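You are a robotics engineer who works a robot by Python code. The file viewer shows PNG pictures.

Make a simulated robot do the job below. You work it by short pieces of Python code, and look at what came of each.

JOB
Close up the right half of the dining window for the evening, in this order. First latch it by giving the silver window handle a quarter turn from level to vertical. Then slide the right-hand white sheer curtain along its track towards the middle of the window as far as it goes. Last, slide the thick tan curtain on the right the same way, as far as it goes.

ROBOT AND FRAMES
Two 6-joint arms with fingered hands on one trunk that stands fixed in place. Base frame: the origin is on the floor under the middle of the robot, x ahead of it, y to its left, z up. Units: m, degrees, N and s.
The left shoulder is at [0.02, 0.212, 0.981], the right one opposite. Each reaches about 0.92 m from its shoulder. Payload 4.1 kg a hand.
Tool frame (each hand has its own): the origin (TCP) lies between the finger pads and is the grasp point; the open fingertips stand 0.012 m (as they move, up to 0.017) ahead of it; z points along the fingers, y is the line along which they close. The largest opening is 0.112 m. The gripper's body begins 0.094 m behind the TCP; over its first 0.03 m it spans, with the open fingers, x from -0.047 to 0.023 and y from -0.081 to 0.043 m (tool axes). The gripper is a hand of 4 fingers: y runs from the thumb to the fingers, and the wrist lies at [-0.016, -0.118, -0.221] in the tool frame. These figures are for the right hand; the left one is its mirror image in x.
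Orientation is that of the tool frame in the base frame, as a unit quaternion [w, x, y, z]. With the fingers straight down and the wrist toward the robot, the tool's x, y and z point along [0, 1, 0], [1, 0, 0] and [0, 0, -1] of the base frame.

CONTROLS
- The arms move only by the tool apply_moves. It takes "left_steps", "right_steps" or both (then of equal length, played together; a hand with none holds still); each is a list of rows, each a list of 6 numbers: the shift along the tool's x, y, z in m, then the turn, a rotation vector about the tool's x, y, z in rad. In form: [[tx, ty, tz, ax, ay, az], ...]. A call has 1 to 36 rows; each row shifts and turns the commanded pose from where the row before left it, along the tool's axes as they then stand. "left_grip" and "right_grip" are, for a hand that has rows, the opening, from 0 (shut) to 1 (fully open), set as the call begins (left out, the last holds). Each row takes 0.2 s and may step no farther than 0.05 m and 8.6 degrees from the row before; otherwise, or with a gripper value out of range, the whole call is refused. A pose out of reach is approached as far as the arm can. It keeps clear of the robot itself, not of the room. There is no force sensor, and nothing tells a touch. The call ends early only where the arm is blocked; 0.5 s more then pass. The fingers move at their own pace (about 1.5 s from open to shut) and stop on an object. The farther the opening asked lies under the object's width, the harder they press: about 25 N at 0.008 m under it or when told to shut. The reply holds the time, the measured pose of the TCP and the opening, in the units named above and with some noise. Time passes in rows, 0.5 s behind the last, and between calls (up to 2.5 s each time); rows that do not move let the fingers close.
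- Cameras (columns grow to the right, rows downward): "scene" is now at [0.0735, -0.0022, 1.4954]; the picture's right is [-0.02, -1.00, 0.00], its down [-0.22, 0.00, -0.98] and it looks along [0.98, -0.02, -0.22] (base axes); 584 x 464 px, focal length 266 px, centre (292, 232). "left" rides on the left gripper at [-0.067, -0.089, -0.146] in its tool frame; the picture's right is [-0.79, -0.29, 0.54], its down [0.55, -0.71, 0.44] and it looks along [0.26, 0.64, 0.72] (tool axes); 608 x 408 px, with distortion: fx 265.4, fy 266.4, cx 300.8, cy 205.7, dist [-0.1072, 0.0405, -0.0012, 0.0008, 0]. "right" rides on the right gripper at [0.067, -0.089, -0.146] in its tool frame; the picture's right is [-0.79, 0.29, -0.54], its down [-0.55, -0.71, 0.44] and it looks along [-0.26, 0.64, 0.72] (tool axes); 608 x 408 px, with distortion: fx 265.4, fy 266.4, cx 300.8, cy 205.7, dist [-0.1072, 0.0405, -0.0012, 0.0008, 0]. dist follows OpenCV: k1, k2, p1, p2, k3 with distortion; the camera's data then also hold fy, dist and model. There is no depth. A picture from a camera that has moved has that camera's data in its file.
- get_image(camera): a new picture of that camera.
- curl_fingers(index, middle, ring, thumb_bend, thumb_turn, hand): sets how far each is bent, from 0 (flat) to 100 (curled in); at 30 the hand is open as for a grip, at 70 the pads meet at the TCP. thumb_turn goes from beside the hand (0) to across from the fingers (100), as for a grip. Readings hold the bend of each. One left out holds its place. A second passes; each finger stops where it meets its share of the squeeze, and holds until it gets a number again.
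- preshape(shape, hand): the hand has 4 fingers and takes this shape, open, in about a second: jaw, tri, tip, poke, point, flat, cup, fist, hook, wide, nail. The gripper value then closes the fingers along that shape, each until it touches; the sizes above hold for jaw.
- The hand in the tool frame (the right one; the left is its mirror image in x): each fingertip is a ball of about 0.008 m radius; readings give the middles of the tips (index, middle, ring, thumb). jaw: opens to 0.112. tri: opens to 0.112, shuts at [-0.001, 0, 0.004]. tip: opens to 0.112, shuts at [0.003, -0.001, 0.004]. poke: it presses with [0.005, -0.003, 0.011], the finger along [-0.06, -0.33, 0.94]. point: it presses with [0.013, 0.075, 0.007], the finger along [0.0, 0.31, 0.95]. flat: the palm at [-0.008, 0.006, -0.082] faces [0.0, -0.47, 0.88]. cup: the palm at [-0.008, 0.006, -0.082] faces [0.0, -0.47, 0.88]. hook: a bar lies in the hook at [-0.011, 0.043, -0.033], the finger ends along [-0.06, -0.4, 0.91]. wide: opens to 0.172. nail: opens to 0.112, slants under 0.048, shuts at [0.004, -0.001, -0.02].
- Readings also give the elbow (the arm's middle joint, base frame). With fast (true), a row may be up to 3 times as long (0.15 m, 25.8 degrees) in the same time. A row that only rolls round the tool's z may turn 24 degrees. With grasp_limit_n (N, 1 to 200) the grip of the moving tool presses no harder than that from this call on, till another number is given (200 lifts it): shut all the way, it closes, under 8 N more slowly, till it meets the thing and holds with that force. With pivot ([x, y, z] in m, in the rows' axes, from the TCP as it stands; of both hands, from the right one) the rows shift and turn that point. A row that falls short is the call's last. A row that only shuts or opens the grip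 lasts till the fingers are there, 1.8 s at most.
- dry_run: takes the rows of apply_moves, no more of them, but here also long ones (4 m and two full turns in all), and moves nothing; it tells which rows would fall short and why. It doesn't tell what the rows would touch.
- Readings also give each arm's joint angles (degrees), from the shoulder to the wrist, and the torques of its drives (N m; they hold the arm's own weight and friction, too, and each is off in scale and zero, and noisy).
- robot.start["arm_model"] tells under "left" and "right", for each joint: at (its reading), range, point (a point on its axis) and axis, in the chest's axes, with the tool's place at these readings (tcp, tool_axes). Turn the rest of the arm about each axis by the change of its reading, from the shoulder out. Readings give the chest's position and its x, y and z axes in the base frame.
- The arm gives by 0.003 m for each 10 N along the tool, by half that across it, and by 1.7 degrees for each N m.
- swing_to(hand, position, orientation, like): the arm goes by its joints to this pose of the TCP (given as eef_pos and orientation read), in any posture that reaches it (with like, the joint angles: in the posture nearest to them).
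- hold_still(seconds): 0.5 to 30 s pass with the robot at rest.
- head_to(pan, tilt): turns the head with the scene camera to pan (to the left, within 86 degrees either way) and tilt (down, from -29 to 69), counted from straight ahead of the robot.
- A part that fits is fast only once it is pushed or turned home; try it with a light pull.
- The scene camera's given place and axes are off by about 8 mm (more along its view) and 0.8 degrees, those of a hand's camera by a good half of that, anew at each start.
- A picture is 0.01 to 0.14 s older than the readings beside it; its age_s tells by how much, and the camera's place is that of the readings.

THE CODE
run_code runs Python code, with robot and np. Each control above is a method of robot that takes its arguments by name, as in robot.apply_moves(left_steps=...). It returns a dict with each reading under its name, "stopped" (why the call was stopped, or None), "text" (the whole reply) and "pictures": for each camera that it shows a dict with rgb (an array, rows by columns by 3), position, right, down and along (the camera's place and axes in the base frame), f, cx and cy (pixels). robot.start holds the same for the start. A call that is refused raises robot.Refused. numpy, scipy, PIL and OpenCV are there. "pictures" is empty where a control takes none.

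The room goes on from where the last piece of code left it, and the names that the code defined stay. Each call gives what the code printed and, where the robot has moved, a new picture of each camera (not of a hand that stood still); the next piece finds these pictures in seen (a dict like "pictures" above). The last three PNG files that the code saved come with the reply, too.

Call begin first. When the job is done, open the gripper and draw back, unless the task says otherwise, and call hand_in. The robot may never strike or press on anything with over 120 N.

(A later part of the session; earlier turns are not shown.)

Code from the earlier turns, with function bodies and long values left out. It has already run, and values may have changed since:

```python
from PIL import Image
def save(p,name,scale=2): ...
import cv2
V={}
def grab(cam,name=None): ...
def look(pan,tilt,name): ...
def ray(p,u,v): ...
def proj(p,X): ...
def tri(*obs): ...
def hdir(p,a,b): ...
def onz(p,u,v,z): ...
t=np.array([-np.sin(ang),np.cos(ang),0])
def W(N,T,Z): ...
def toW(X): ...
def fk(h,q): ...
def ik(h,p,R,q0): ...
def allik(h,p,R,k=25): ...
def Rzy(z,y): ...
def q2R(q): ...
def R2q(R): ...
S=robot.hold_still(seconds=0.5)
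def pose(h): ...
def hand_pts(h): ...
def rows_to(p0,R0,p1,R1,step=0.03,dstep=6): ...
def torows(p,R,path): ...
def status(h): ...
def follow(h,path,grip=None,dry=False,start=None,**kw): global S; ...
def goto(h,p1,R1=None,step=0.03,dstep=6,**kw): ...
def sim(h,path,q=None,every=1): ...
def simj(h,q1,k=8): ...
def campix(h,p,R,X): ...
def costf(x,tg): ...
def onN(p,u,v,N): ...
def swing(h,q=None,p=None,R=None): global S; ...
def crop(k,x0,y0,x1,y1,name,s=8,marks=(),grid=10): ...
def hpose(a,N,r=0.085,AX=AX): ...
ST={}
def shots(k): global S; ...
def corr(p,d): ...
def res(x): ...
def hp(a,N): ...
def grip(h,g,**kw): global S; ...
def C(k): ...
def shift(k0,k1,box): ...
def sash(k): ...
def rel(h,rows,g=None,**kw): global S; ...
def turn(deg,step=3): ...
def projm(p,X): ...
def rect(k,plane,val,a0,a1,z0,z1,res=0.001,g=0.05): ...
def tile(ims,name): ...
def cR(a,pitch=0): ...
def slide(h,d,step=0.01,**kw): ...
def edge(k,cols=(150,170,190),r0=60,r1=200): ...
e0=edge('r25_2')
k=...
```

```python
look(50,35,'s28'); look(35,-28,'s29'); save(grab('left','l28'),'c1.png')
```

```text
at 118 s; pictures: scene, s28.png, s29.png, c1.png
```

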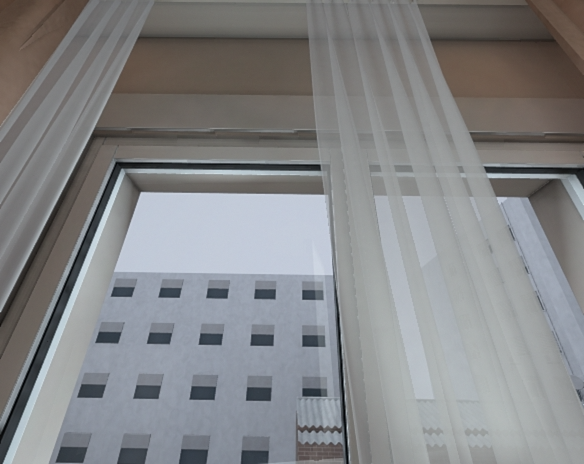

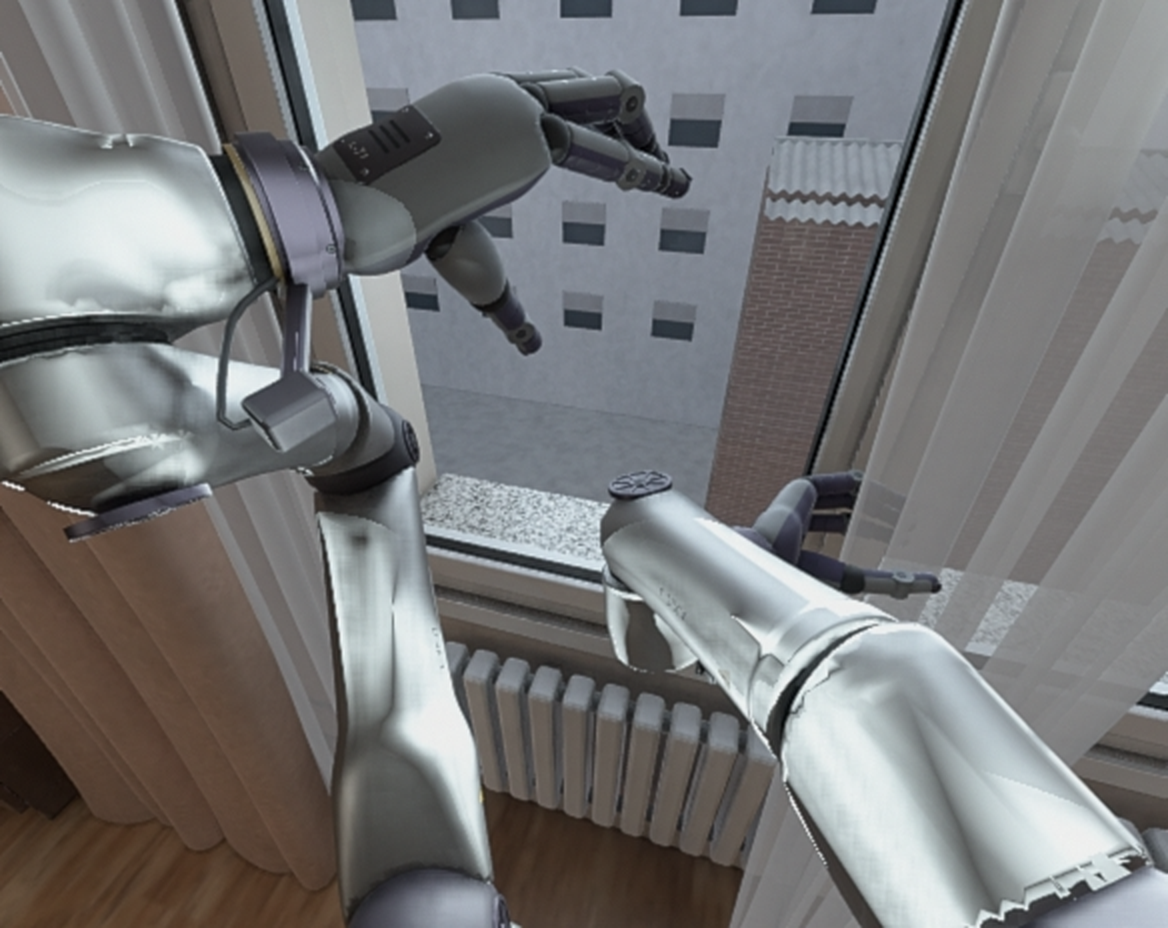

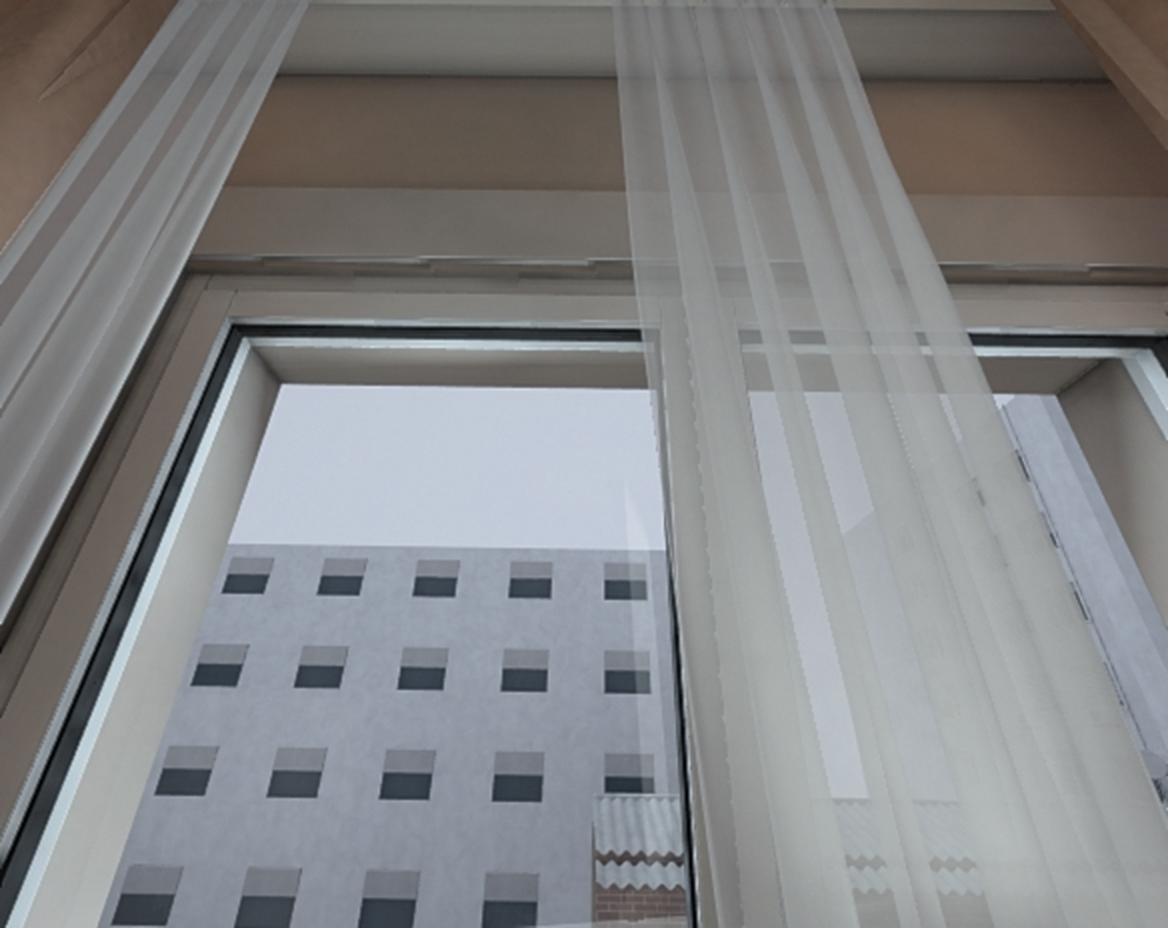

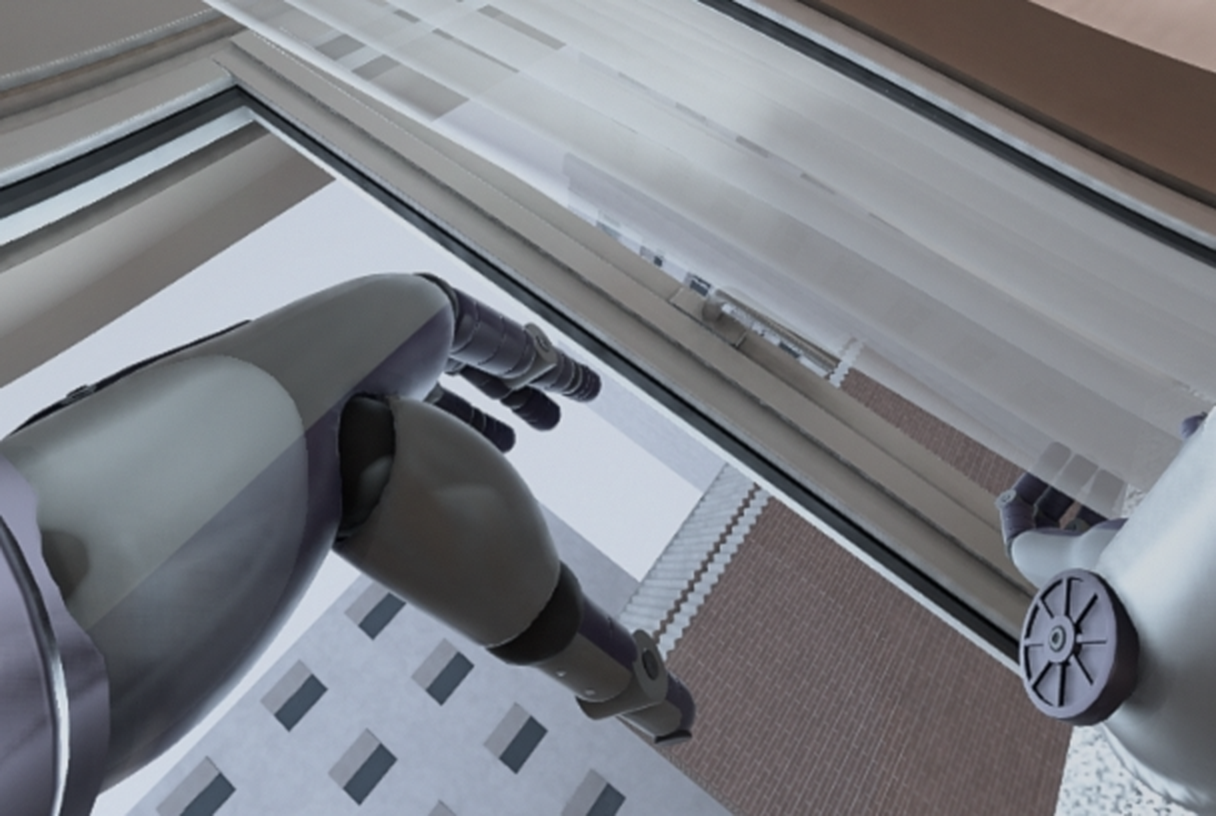

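```python
prev='s29'
for i in range(5):
    T0=toW(pose('right')[0])[1]
    slide('right',0.015*t,step=0.005); k='30_%d'%i; shots(k); dT=toW(pose('right')[0])[1]-T0
    sh=shift(prev,'s'+k,(300,14,430,34)); prev='s'+k
    print('   ',sh,dT,S['right_fingertips'])
    if abs(sh[0][0])<2.0 or dT<0.011: break
save(V['r'+k],'c2.png')
```

```text
right stopped: None W [ 0.4869 -0.1311  1.1184] z [ 0.1385 -0.9904 -0.0015] y [ 0.9903  0.1386 -0.0037] w 0.0362 bend [63.0, 63.0, 62.0, 51.0, 100.0] 
  q [-67.4, 56.0, 0.0, 71.8, 79.2, -81.7, -160.8] tq [-8.0, -24.13, -0.17, -4.73, -1.48, -0.41, 0.04] elbowW [ 0.1294 -0.0745  1.2536]
    (array([-4.5 ,  0.25]), 0.9834094047546387) 0.014361078378641146 [[0.0081, 0.0165, 0.0048], [-0.011, 0.0184, 0.0048], [-0.0304, 0.0174, 0.0013], [-0.0002, -0.0435, 0.0029]]
right stopped: None W [ 0.4864 -0.122   1.1194] z [ 0.1378 -0.9904 -0.0059] y [ 0.9904  0.1378 -0.0041] w 0.035 bend [63.0, 63.0, 63.0, 53.0, 100.0] 
  q [-68.2, 56.7, 0.0, 69.9, 80.2, -82.1, -162.0] tq [-12.39, -22.0, -0.43, -4.56, -1.31, 1.09, 0.33] elbowW [ 0.1249 -0.0681  1.2497]
    (array([-0.125,  0.5  ]), 0.989549458026886) 0.009249195610510602 [[0.0081, 0.0165, 0.0048], [-0.011, 0.0184, 0.0048], [-0.0304, 0.0174, 0.0013], [-0.0002, -0.0435, 0.0029]]
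at 121 s; pictures: scene, right, c2.png
```

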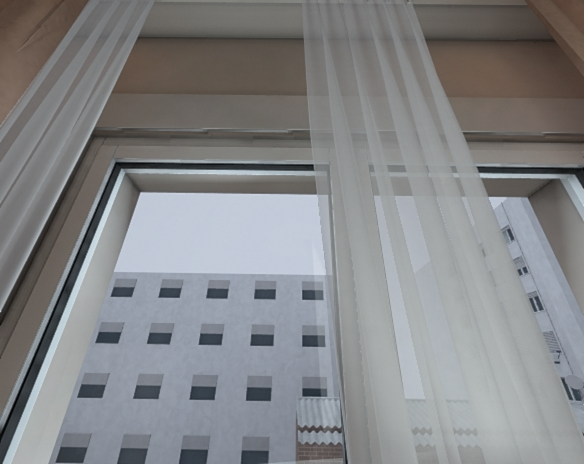

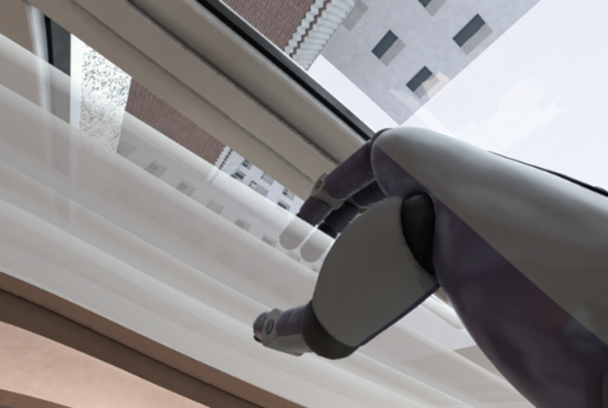

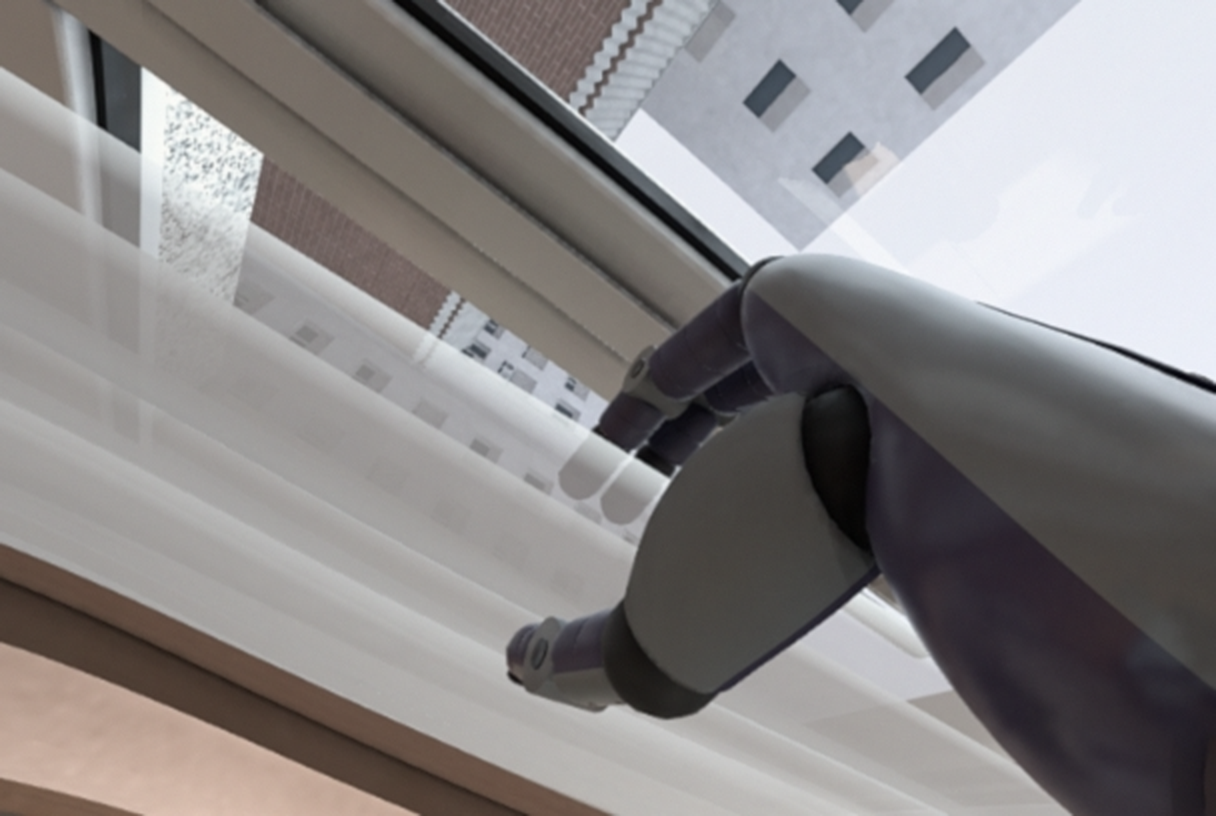

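```python
grip('right',1.0); shots('31'); print(shift('s30_1','s31',(300,14,430,34)))
def multi(h,wps,step=0.015,dstep=4):
    p,R=pose(h); path=[]
    for p1,R1 in wps: path+=rows_to(p,R,p1,R1,step,dstep); p,R=p1,R1
    return path
path=multi('right',[(W(.486,-.08,1.12),cR(12)),(W(.465,-.045,1.12),cR(35)),(W(.35,-.06,1.12),cR(40))])
sim('right',path,every=2); follow('right',path,dry=True)
for p,R in path[::2]: print([toW(p+R@np.array(x))[:2].round(3) for x in(S['right_fingertips'][1],S['right_fingertips'][3])])
```

```text
right stopped: None W [ 0.4873 -0.1123  1.1198] z [ 0.1422 -0.9898 -0.0026] y [ 0.9898  0.1422 -0.0011] w 0.1118 bend [30.0, 30.0, 30.0, 30.0, 97.0] 
  q [-68.9, 57.3, 0.0, 69.2, 80.4, -82.4, -162.3] tq [-2.67, -24.18, -0.31, -4.41, -1.52, -0.34, 0.11] elbowW [ 0.1263 -0.0611  1.2468]
(array([ 0.375, -0.125]), 0.9882175922393799)
0 [ -70.   58.    0.   69.   80.  -82. -162.] e0.000 elb [ 0.12 -0.06  1.25] w5 [0.33 0.1  1.14] w6 [0.38 0.05 1.14]
2 [ -72.   58.    0.   69.   81.  -81. -162.] e0.000 elb [ 0.12 -0.05  1.25] w5 [0.32 0.11 1.14] w6 [0.38 0.07 1.14]
4 [ -73.   53.    0.   78.   78.  -76. -157.] e0.000 elb [ 0.1  -0.06  1.27] w5 [0.29 0.1  1.14] w6 [0.35 0.06 1.14]
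6 [ -74.   49.    0.   87.   74.  -71. -152.] e0.000 elb [ 0.08 -0.07  1.28] w5 [0.27 0.09 1.14] w6 [0.33 0.06 1.14]
8 [ -75.   45.    0.   94.   69.  -66. -147.] e0.000 elb [ 0.06 -0.08  1.3 ] w5 [0.24 0.07 1.14] w6 [0.31 0.05 1.14]
10 [ -77.   42.    0.  101.   69.  -67. -144.] e0.000 elb [ 0.04 -0.08  1.31] w5 [0.21 0.06 1.14] w6 [0.28 0.04 1.14]
12 [ -79.   39.    0.  107.   69.  -68. -141.] e0.000 elb [ 0.02 -0.09  1.32] w5 [0.18 0.05 1.14] w6 [0.25 0.03 1.14]
14 [ -82.   35.    0.  113.   69.  -70. -138.] e0.000 elb [-0.   -0.1   1.33] w5 [0.15 0.04 1.14] w6 [0.22 0.03 1.14]
16 [ -84.   32.    0.  119.   70.  -71. -136.] e0.000 elb [-0.02 -0.11  1.34] w5 [0.12 0.03 1.14] w6 [0.19 0.02 1.14]
every row is in reach
right fingertips at the last pose, as now bent (base frame): [[0.34, 0.209, 1.108], [0.341, 0.21, 1.131], [0.337, 0.211, 1.154], [0.305, 0.086, 1.12]]
[array([ 0.55 , -0.096]), array([ 0.423, -0.114])]
[array([ 0.549, -0.072]), array([ 0.422, -0.095])]
[array([ 0.541, -0.052]), array([ 0.418, -0.092])]
[array([ 0.531, -0.032]), array([ 0.414, -0.088])]
[array([ 0.52 , -0.012]), array([ 0.412, -0.084])]
[array([ 0.491, -0.015]), array([ 0.384, -0.088])]
[array([ 0.461, -0.018]), array([ 0.356, -0.093])]
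[array([ 0.431, -0.02 ]), array([ 0.329, -0.098])]
[array([ 0.402, -0.023]), array([ 0.301, -0.103])]
at 124 s; pictures: scene, right
```

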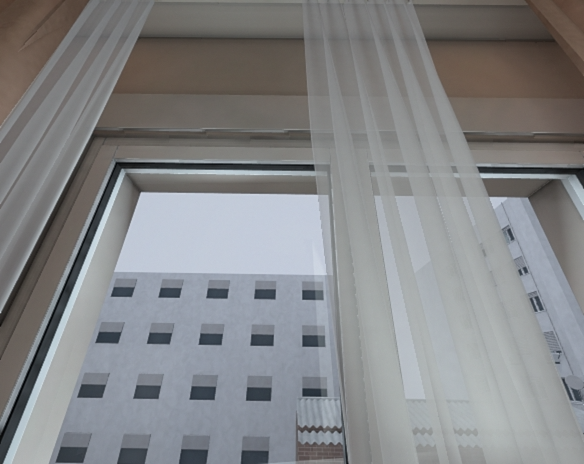

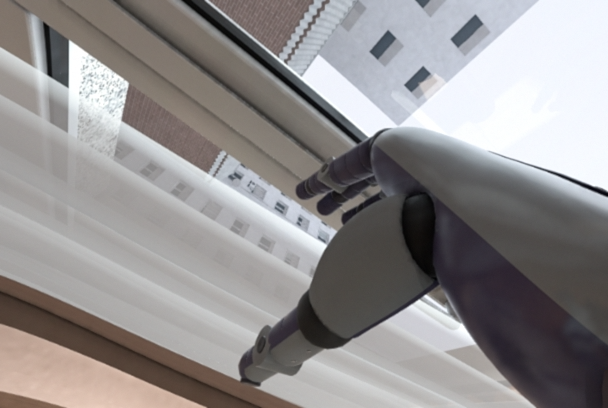

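```python
path=multi('right',[(W(.486,-.08,1.12),cR(12)),(W(.465,-.045,1.12),cR(35)),(W(.39,-.06,1.12),cR(40))])
follow('right',path); shots('32'); print(shift('s31','s32',(300,14,430,34)))
path=multi('right',[(W(.345,-.10,1.12),cR(40)),(W(.33,-.50,1.12),cR(30))],step=0.03)
sim('right',path,every=3); follow('right',path,dry=True)
```

```text
right stopped: None W [ 0.3866 -0.0609  1.1211] z [ 0.6445 -0.7646  0.0026] y [0.7646 0.6445 0.0018] w 0.112 bend [30.0, 30.0, 30.0, 30.0, 97.0] 
  q [-80.1, 34.7, 0.0, 113.9, 66.6, -68.1, -137.6] tq [-0.85, -15.36, -0.22, -4.01, -1.4, -0.73, 0.15] elbowW [ 0.0005 -0.1051  1.3291]
(array([0., 0.]), 0.9911251068115234)
0 [ -80.   31.    0.  120.   66.  -69. -135.] e0.000 elb [-0.01 -0.12  1.34] w5 [0.13 0.01 1.14] w6 [ 0.2  -0.    1.14]
3 [ -75.   23.    0.  131.   61.  -69. -132.] e0.000 elb [-0.04 -0.17  1.35] w5 [ 0.11 -0.06  1.14] w6 [ 0.18 -0.08  1.14]
6 [ -63.   17.    0.  137.   51.  -66. -129.] e0.000 elb [-0.05 -0.22  1.35] w5 [ 0.11 -0.13  1.14] w6 [ 0.18 -0.15  1.14]
9 [ -49.   11.    0.  140.   39.  -61. -127.] e0.000 elb [-0.07 -0.26  1.35] w5 [ 0.11 -0.21  1.14] w6 [ 0.18 -0.23  1.14]
12 [ -34.    8.    0.  139.   25.  -55. -123.] e0.000 elb [-0.09 -0.29  1.34] w5 [ 0.12 -0.29  1.14] w6 [ 0.18 -0.31  1.14]
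15 [ -19.    9.    0.  134.   10.  -49. -116.] e0.000 elb [-0.09 -0.31  1.33] w5 [ 0.12 -0.37  1.14] w6 [ 0.18 -0.39  1.14]
every row is in reach
right fingertips at the last pose, as now bent (base frame): [[0.588, -0.164, 1.107], [0.589, -0.164, 1.13], [0.585, -0.162, 1.153], [0.532, -0.28, 1.119]]
at 127 s; pictures: scene, right
```

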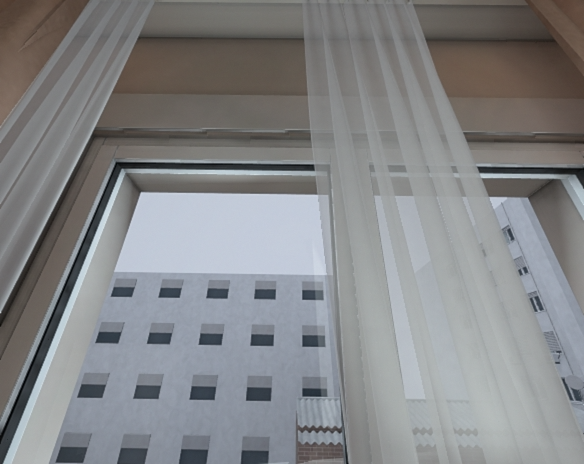

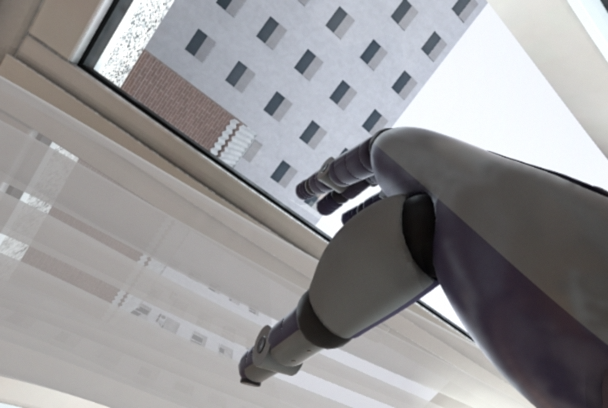

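```python
follow('right',path)
robot.head_to(pan=-15,tilt=25); shots('33')
goto('right',W(.36,-.52,1.12),cR(-5),step=0.02,dstep=5,dry=True)
sim('right',rows_to(*pose('right'),W(.38,-.54,1.12),cR(-5)))
save(V['r33'],'c1.png');save(V['s33'],'c2.png')
```

```text
right stopped: None W [ 0.3295 -0.4979  1.1191] z [ 0.5014 -0.8652 -0.0005] y [ 0.8652  0.5014 -0.0044] w 0.112 bend [30.0, 30.0, 30.0, 30.0, 97.0] 
  q [-19.4, 8.7, 0.0, 134.4, 10.8, -49.1, -116.4] tq [-3.51, -10.49, -0.3, -4.1, -1.05, -1.12, 0.09] elbowW [-0.0864 -0.312   1.3307]
every row is in reach
right fingertips at the last pose, as now bent (base frame): [[0.652, -0.193, 1.108], [0.654, -0.193, 1.131], [0.651, -0.189, 1.154], [0.541, -0.255, 1.12]]
0 [ -22.   12.    0.  130.   21.  -51. -123.] e0.000 elb [-0.07 -0.31  1.33] w5 [ 0.14 -0.35  1.14] w6 [ 0.2  -0.38  1.14]
1 [ -24.   15.    0.  125.   30.  -54. -129.] e0.000 elb [-0.05 -0.31  1.33] w5 [ 0.16 -0.34  1.14] w6 [ 0.22 -0.38  1.14]
2 [ -26.   19.    0.  120.   38.  -57. -134.] e0.000 elb [-0.02 -0.31  1.32] w5 [ 0.19 -0.33  1.14] w6 [ 0.24 -0.37  1.14]
3 [ -27.   23.    0.  114.   44.  -61. -138.] e0.000 elb [ 0.   -0.31  1.32] w5 [ 0.22 -0.32  1.14] w6 [ 0.27 -0.37  1.14]
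4 [ -28.   26.    0.  108.   50.  -64. -143.] e0.000 elb [ 0.03 -0.3   1.31] w5 [ 0.25 -0.31  1.14] w6 [ 0.29 -0.37  1.14]
5 [ -28.   30.    0.  101.   55.  -67. -147.] e0.000 elb [ 0.05 -0.3   1.3 ] w5 [ 0.28 -0.31  1.14] w6 [ 0.32 -0.37  1.14]
at 133 s; pictures: scene, right, c1.png, c2.png
```

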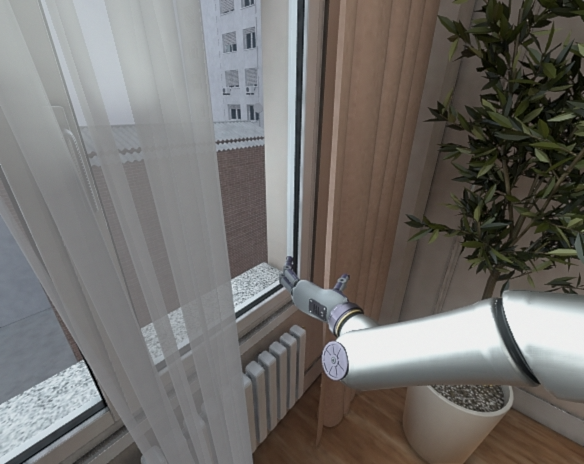

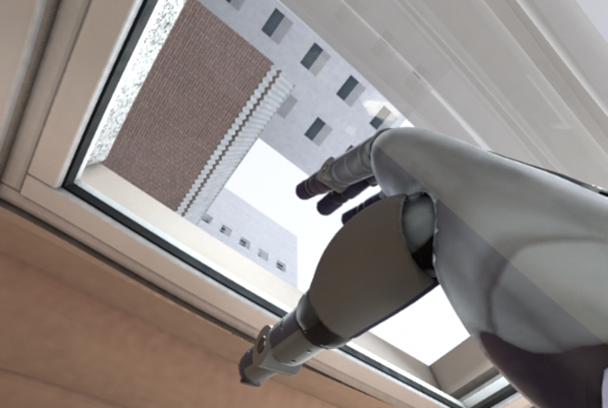

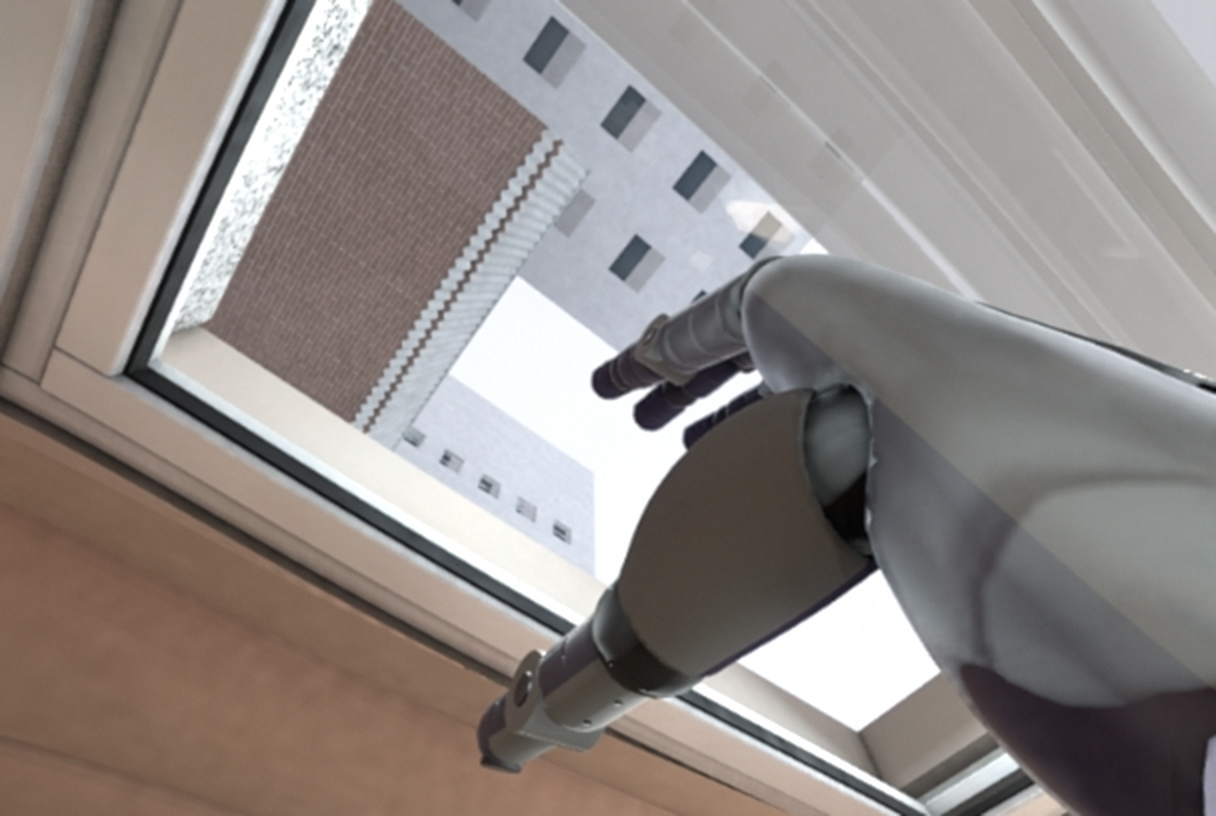

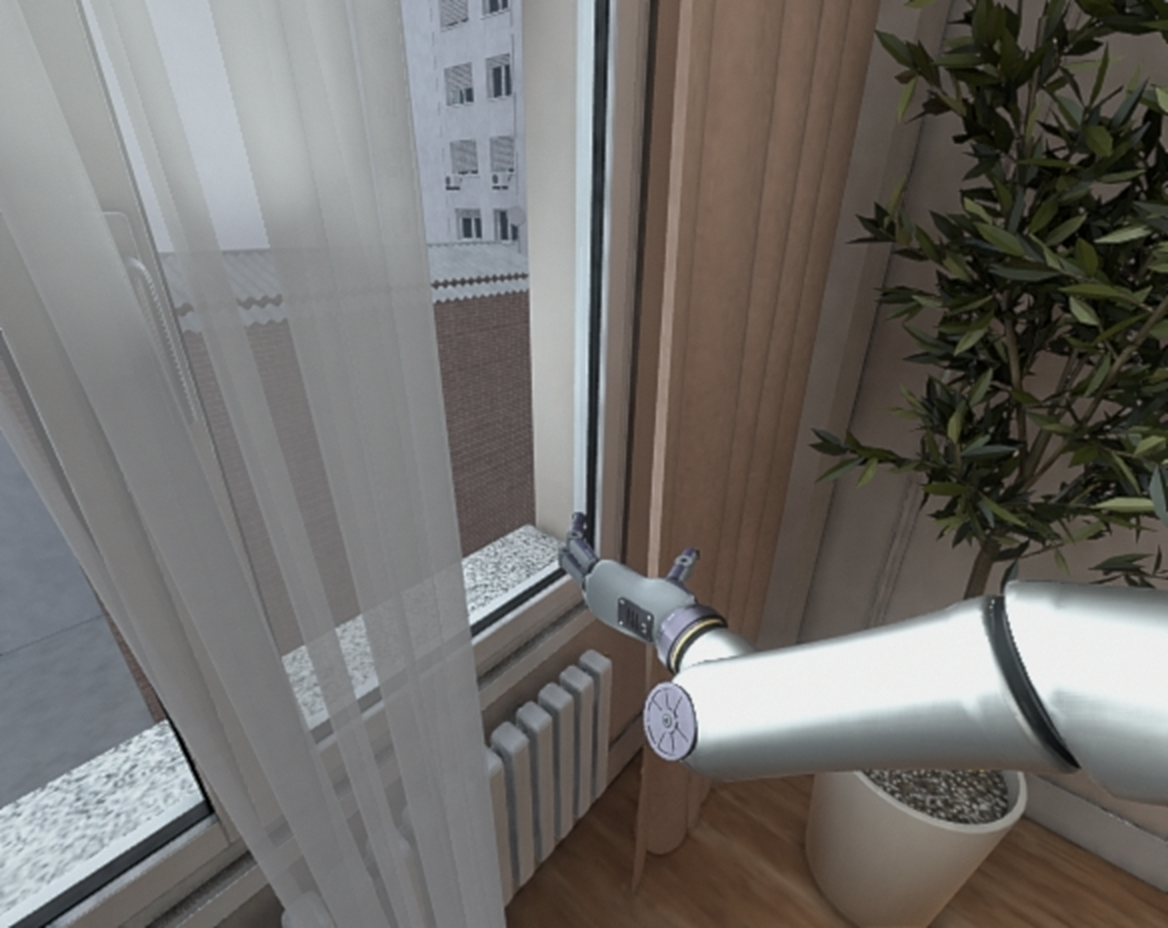

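```python
goto('right',W(.385,-.57,1.12),cR(10),step=0.02,dstep=5); shots('34')
tile([rect(k,'T',-.66,.52,.28,0.9,1.3) for k in('r34','r33','r22','r14','s34')],'c1.png'); save(V['r34'],'c2.png')
```

```text
right stopped: None W [ 0.3853 -0.571   1.1194] z [ 0.1785 -0.9839 -0.0052] y [ 0.9839  0.1785 -0.0022] w 0.112 bend [30.0, 30.0, 30.0, 30.0, 97.0] 
  q [-20.3, 24.0, 0.0, 108.9, 36.1, -51.7, -135.5] tq [-4.45, -16.9, -0.26, -4.52, -1.34, -0.74, 0.17] elbowW [ 0.0092 -0.3262  1.3058]
at 135 s; pictures: scene, right, c1.png, c2.png
```

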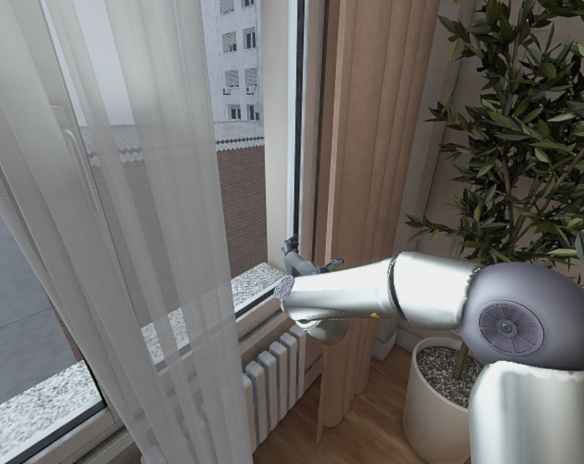

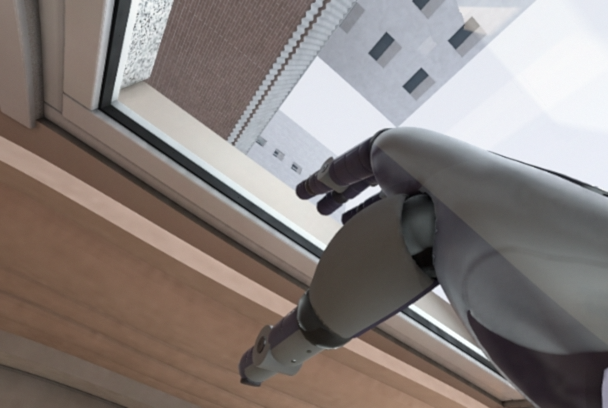

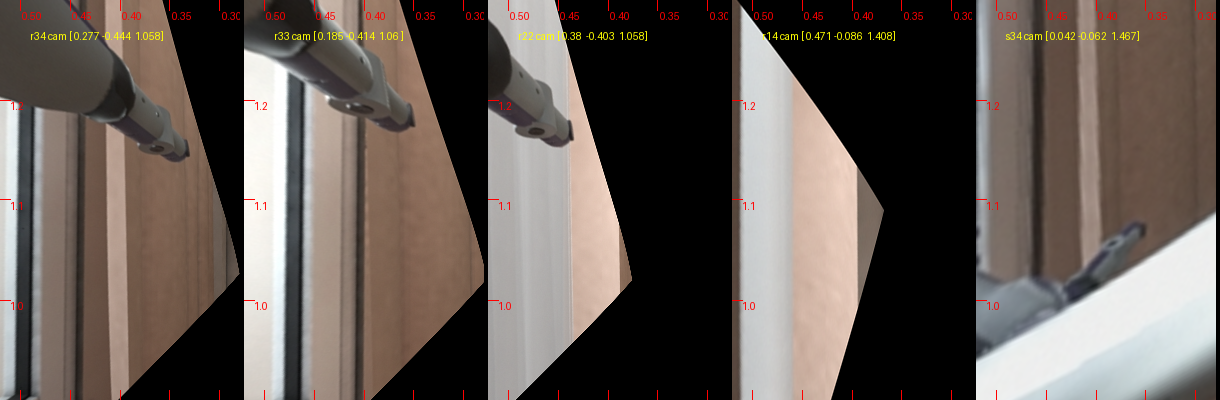

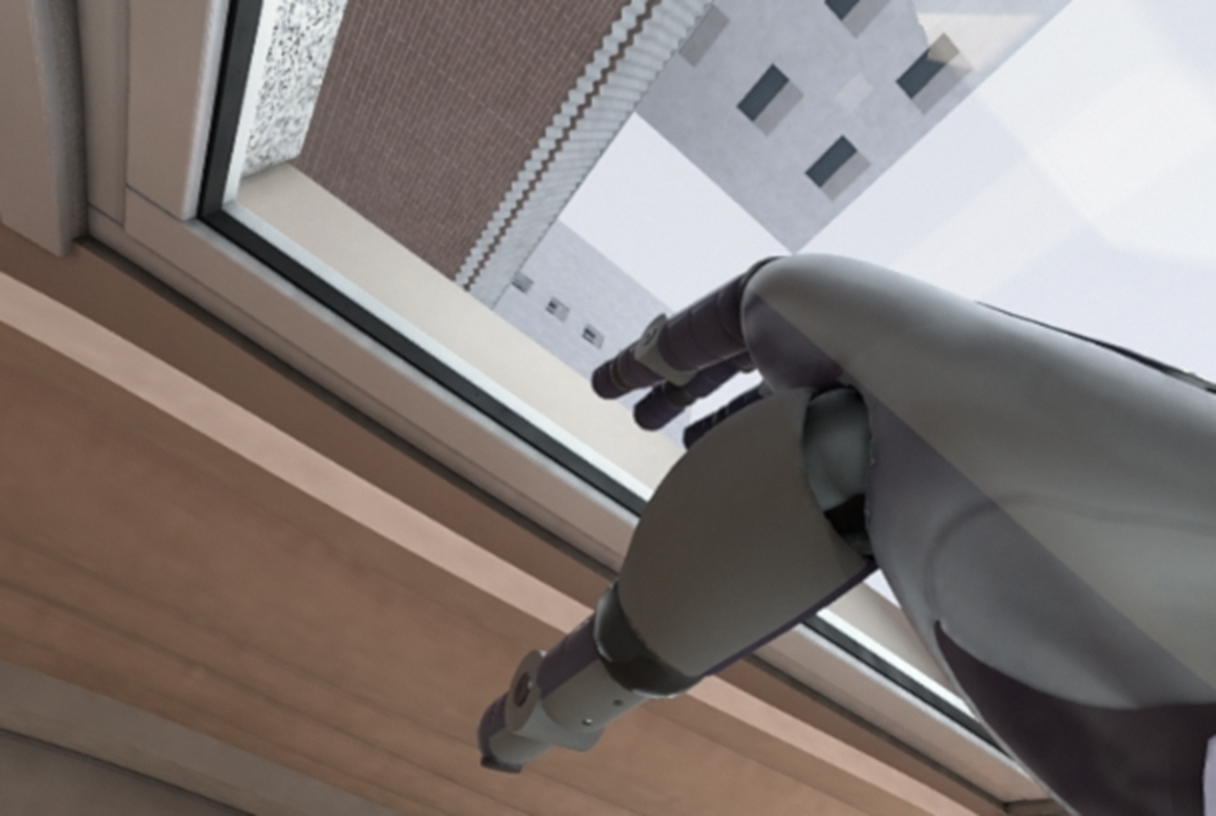

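```python
def tips(h='right'):
    p,R=pose(h); return np.array([toW(p+R@np.array(x)) for x in S[h+'_fingertips']])
goto('right',W(.39,-.62,1.12),cR(20),step=0.015,dstep=4)
goto('right',W(.403,-.688,1.12),cR(20),step=0.008)
shots('35')
grip('right',0,grasp_limit_n=10)
shots('36'); status('right'); print(tips())
save(V['r36'],'c2.png'); crop('s36',270,200,420,330,'c3.png',7)
```

```text
right stopped: None W [ 0.3903 -0.6217  1.1198] z [ 0.3336 -0.9427  0.0023] y [0.9427 0.3336 0.0022] w 0.112 bend [30.0, 30.0, 30.0, 30.0, 97.0] 
  q [-10.6, 22.8, 0.0, 108.4, 13.9, -41.6, -120.4] tq [-4.26, -17.34, -0.14, -4.5, -1.23, -0.99, 0.11] elbowW [-0.0098 -0.3518  1.3   ]
right stopped: None W [ 0.404  -0.6703  1.1219] z [ 0.4108 -0.9117 -0.0024] y [ 0.9117  0.4108 -0.0021] w 0.1102 bend [29.0, 30.0, 30.0, 30.0, 97.0] 
  q [-3.5, 26.0, 0.0, 101.5, -4.0, -35.2, -106.9] tq [4.33, -17.07, -0.25, -10.16, 0.4, -2.36, -0.08] elbowW [-0.002  -0.3768  1.285 ]
right stopped: None W [ 0.4103 -0.6681  1.1214] z [ 0.4133 -0.9106  0.0046] y [ 0.9106  0.4133 -0.0061] w 0.0927 bend [35.0, 33.0, 38.0, 37.0, 98.0] 
  q [-4.0, 26.6, 0.0, 100.9, -3.4, -35.2, -107.6] tq [11.94, -22.5, -0.23, -10.12, 2.63, -2.8, -0.15] elbowW [ 0.0015 -0.3752  1.2832]
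right stopped: None W [ 0.41   -0.6688  1.1212] z [ 0.4133 -0.9106  0.0046] y [ 0.9106  0.4133 -0.0061] w 0.0907 bend [35.0, 34.0, 38.0, 38.0, 99.0] 
  q [-4.1, 26.6, 0.0, 100.9, -3.3, -35.3, -107.8] tq [12.9, -22.81, -0.22, -10.0, 2.76, -2.84, -0.15] elbowW [ 0.0032 -0.3786  1.2828]
[[ 0.4623 -0.6472  1.1101]
 [ 0.4652 -0.6456  1.1321]
 [ 0.4586 -0.6461  1.1534]
 [ 0.3675 -0.6919  1.1212]]
at 143 s; pictures: scene, right, c2.png, c3.png
```

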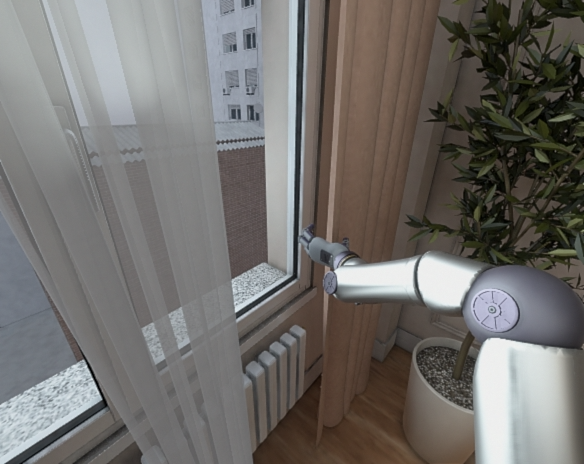

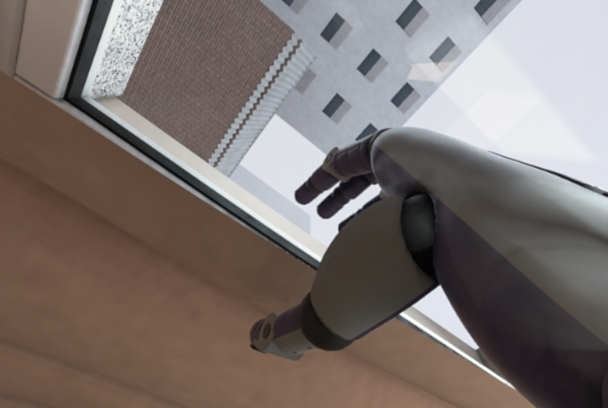

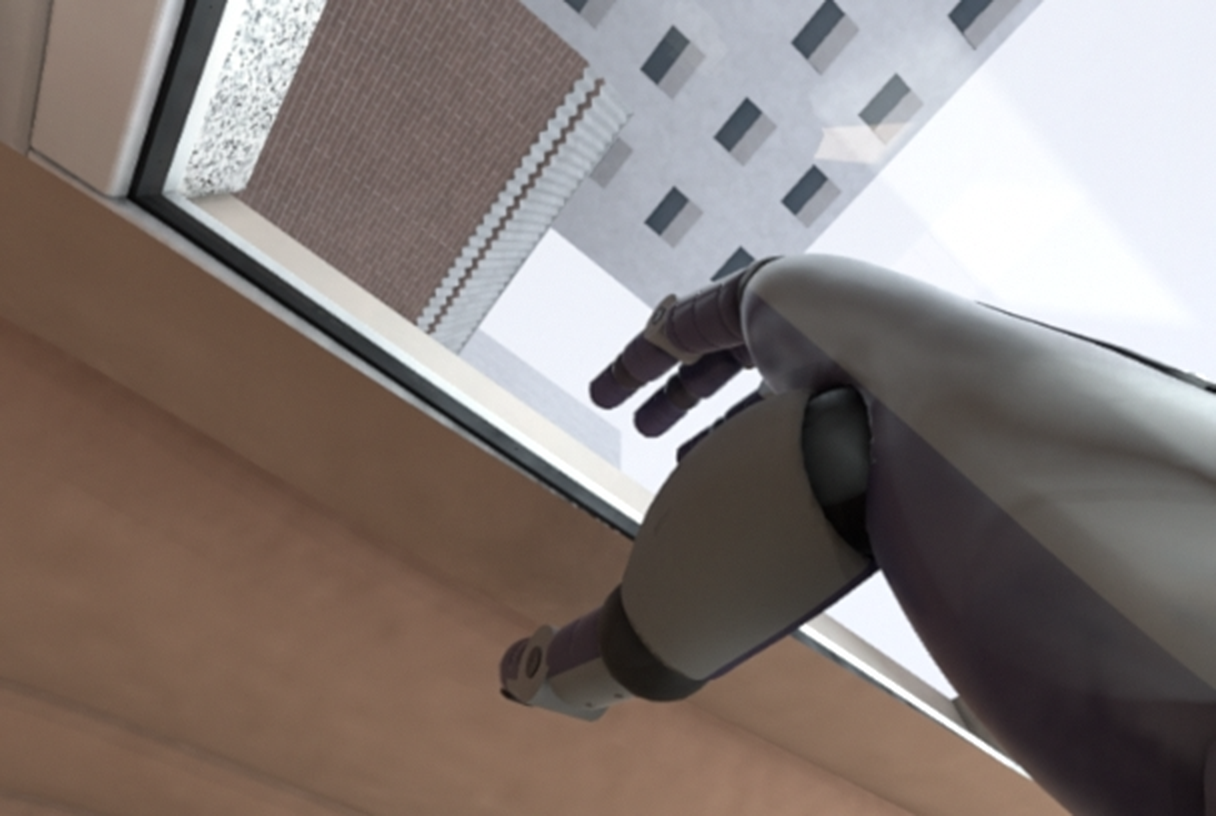

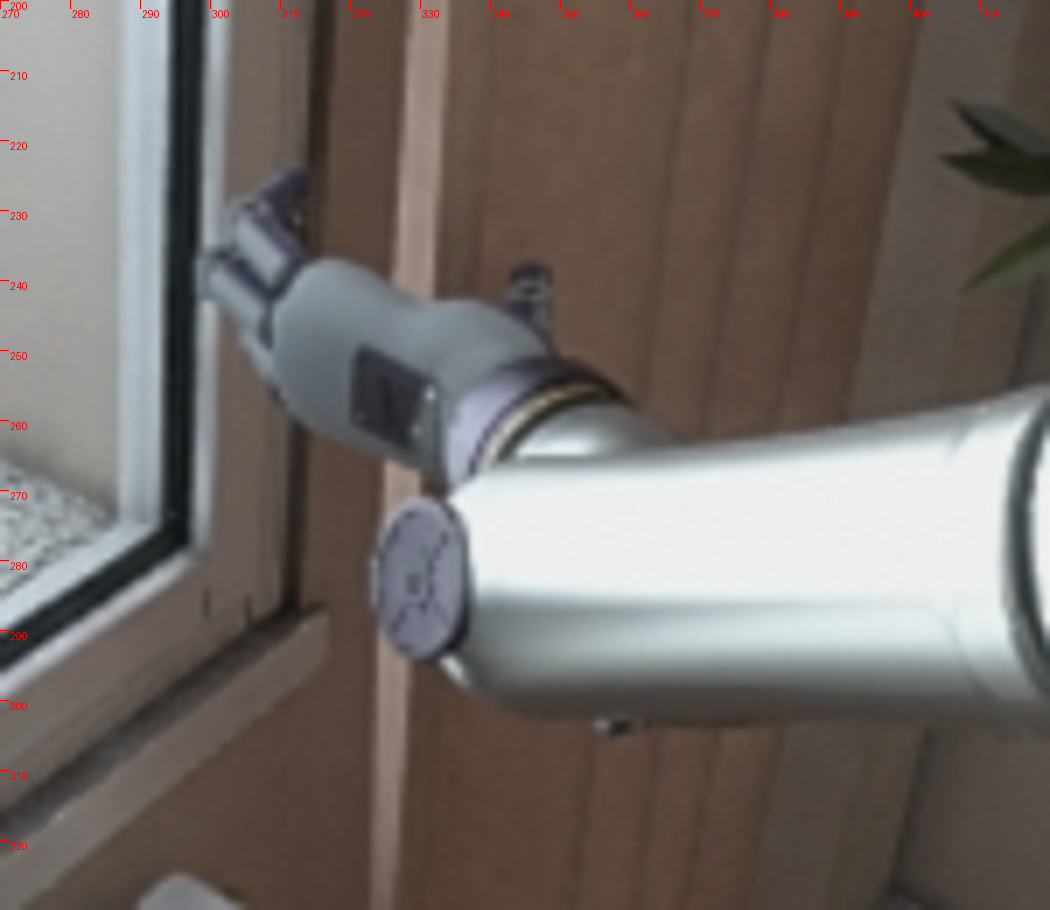

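```python
rel('right',[[0,0,-.012,0,0,0]]*5,g=1.0)
shots('37'); status('right'); print(tips())
print(ST['35']['right_fingertips'],ST['36']['right_fingertips'])
print(shift('s34','s37',(320,60,420,200)))
tile([rect('s37','N',.385,-.5,-1.3,0.0,1.6,res=.002)],'c1.png')
```

```text
right stopped: None W [ 0.3816 -0.631   1.1207] z [ 0.3424 -0.9395  0.0018] y [ 0.9395  0.3424 -0.0009] w 0.112 bend [30.0, 30.0, 30.0, 30.0, 97.0] 
  q [-8.8, 22.0, 0.0, 109.1, 10.4, -40.9, -117.9] tq [-4.88, -17.06, -0.16, -4.87, -1.01, -0.93, 0.07] elbowW [-0.0182 -0.3571  1.2995]
right stopped: None W [ 0.3818 -0.6312  1.1209] z [ 0.3441 -0.9389  0.0027] y [0.9389 0.3441 0.0008] w 0.112 bend [30.0, 30.0, 30.0, 30.0, 97.0] 
  q [-8.8, 22.1, 0.0, 109.0, 10.4, -40.9, -118.0] tq [-4.37, -16.78, -0.44, -4.65, -1.1, -1.0, 0.15] elbowW [-0.0182 -0.3571  1.2995]
[[ 0.4428 -0.6132  1.1083]
 [ 0.4439 -0.6131  1.1323]
 [ 0.4419 -0.6089  1.1559]
 [ 0.3221 -0.6552  1.1217]]
[[0.0126, 0.0637, 0.003], [-0.011, 0.0645, 0.0042], [-0.0342, 0.0646, -0.0002], [0.0, -0.0654, 0.0013]] [[0.0108, 0.0566, 0.0018], [-0.0113, 0.0598, 0.0017], [-0.0325, 0.0534, -0.0005], [0.0003, -0.0482, 0.0034]]
(array([0.   , 0.125]), 0.996670126914978)
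at 145 s; pictures: scene, right, c1.png
```

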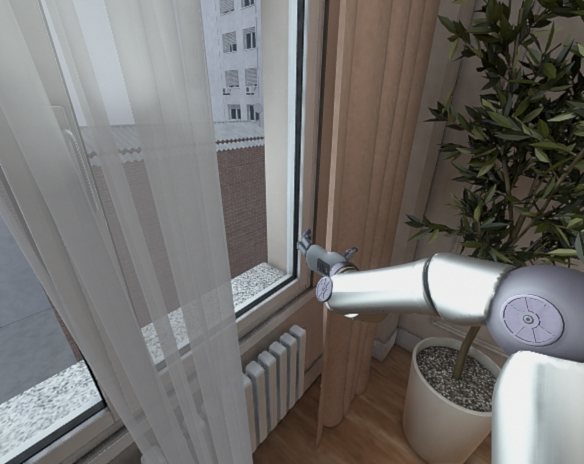

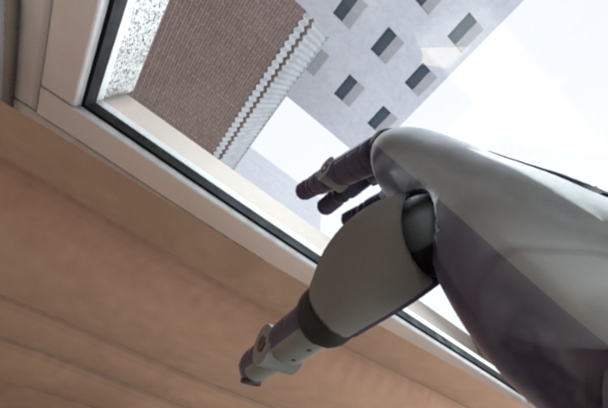

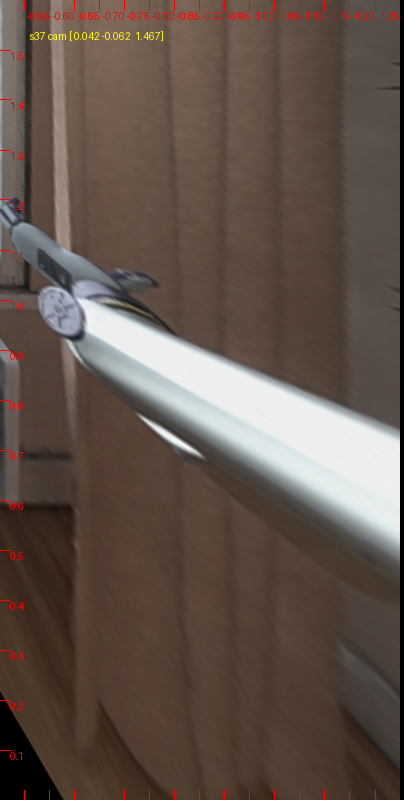

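```python
goto('right',W(.425,-.60,1.12),cR(2),step=0.015,dstep=4)
S=robot.preshape(shape='wide',hand='right'); status('right'); print(tips())
for T in(-.65,-.665,-.68):
    goto('right',W(.425,T,1.12),cR(2),step=0.008)
    if abs(toW(pose('right')[0])[1]-T)>0.005 or S['right_joint torques'][0]>0: break
print(tips()); shots('38')
```

```text
right stopped: None W [ 0.4252 -0.5997  1.1177] z [ 0.0352 -0.9994  0.0019] y [0.9994 0.0352 0.0025] w 0.112 bend [30.0, 30.0, 30.0, 30.0, 97.0] 
  q [-20.4, 33.3, 0.0, 92.3, 46.2, -52.8, -145.5] tq [-5.4, -19.7, -0.16, -4.53, -1.43, -0.65, 0.19] elbowW [ 0.0637 -0.3294  1.2813]
right stopped: None W [ 0.4252 -0.6     1.1175] z [ 0.0408 -0.9992  0.0032] y [0.9992 0.0409 0.0032] w 0.1706 bend [13.0, 14.0, 12.0, 0.0, 100.0] 
  q [-20.3, 33.2, 0.0, 92.5, 45.9, -52.7, -145.3] tq [-5.29, -19.86, -0.33, -4.81, -1.35, -0.58, 0.17] elbowW [ 0.0637 -0.3294  1.2813]
[[ 0.5166 -0.5776  1.1027]
 [ 0.5187 -0.5786  1.1283]
 [ 0.516  -0.5765  1.1546]
 [ 0.3314 -0.587   1.1173]]
right stopped: None W [ 0.4269 -0.6494  1.123 ] z [ 0.0333 -0.9994 -0.    ] y [ 0.9994  0.0333 -0.0032] w 0.1711 bend [13.0, 14.0, 11.0, 0.0, 100.0] 
  q [-15.2, 34.5, 0.0, 85.7, 44.6, -45.9, -147.0] tq [-5.43, -21.4, -0.24, -4.85, -1.26, -0.53, 0.11] elbowW [ 0.0601 -0.352   1.2713]
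right stopped: None W [ 0.4242 -0.6647  1.1191] z [ 0.0333 -0.9994 -0.    ] y [ 0.9994  0.0333 -0.0032] w 0.1711 bend [13.0, 14.0, 11.0, 0.0, 100.0] 
  q [-13.6, 34.9, 0.0, 84.6, 43.2, -44.5, -146.2] tq [-6.21, -20.32, -0.11, -4.72, -1.23, -0.7, 0.19] elbowW [ 0.0617 -0.3577  1.2642]
right stopped: None W [ 0.4239 -0.6811  1.1196] z [ 0.0307 -0.9995  0.    ] y [ 0.9995  0.0307 -0.0032] w 0.1711 bend [13.0, 14.0, 11.0, 0.0, 100.0] 
  q [-12.0, 35.6, 0.0, 82.2, 42.7, -42.3, -146.5] tq [-5.66, -22.13, -0.16, -4.58, -1.3, -0.68, 0.21] elbowW [ 0.0651 -0.363   1.2632]
[[ 0.515  -0.6587  1.1041]
 [ 0.5158 -0.6584  1.1308]
 [ 0.5173 -0.6564  1.1561]
 [ 0.3305 -0.6657  1.1198]]
at 151 s; pictures: scene, right
```

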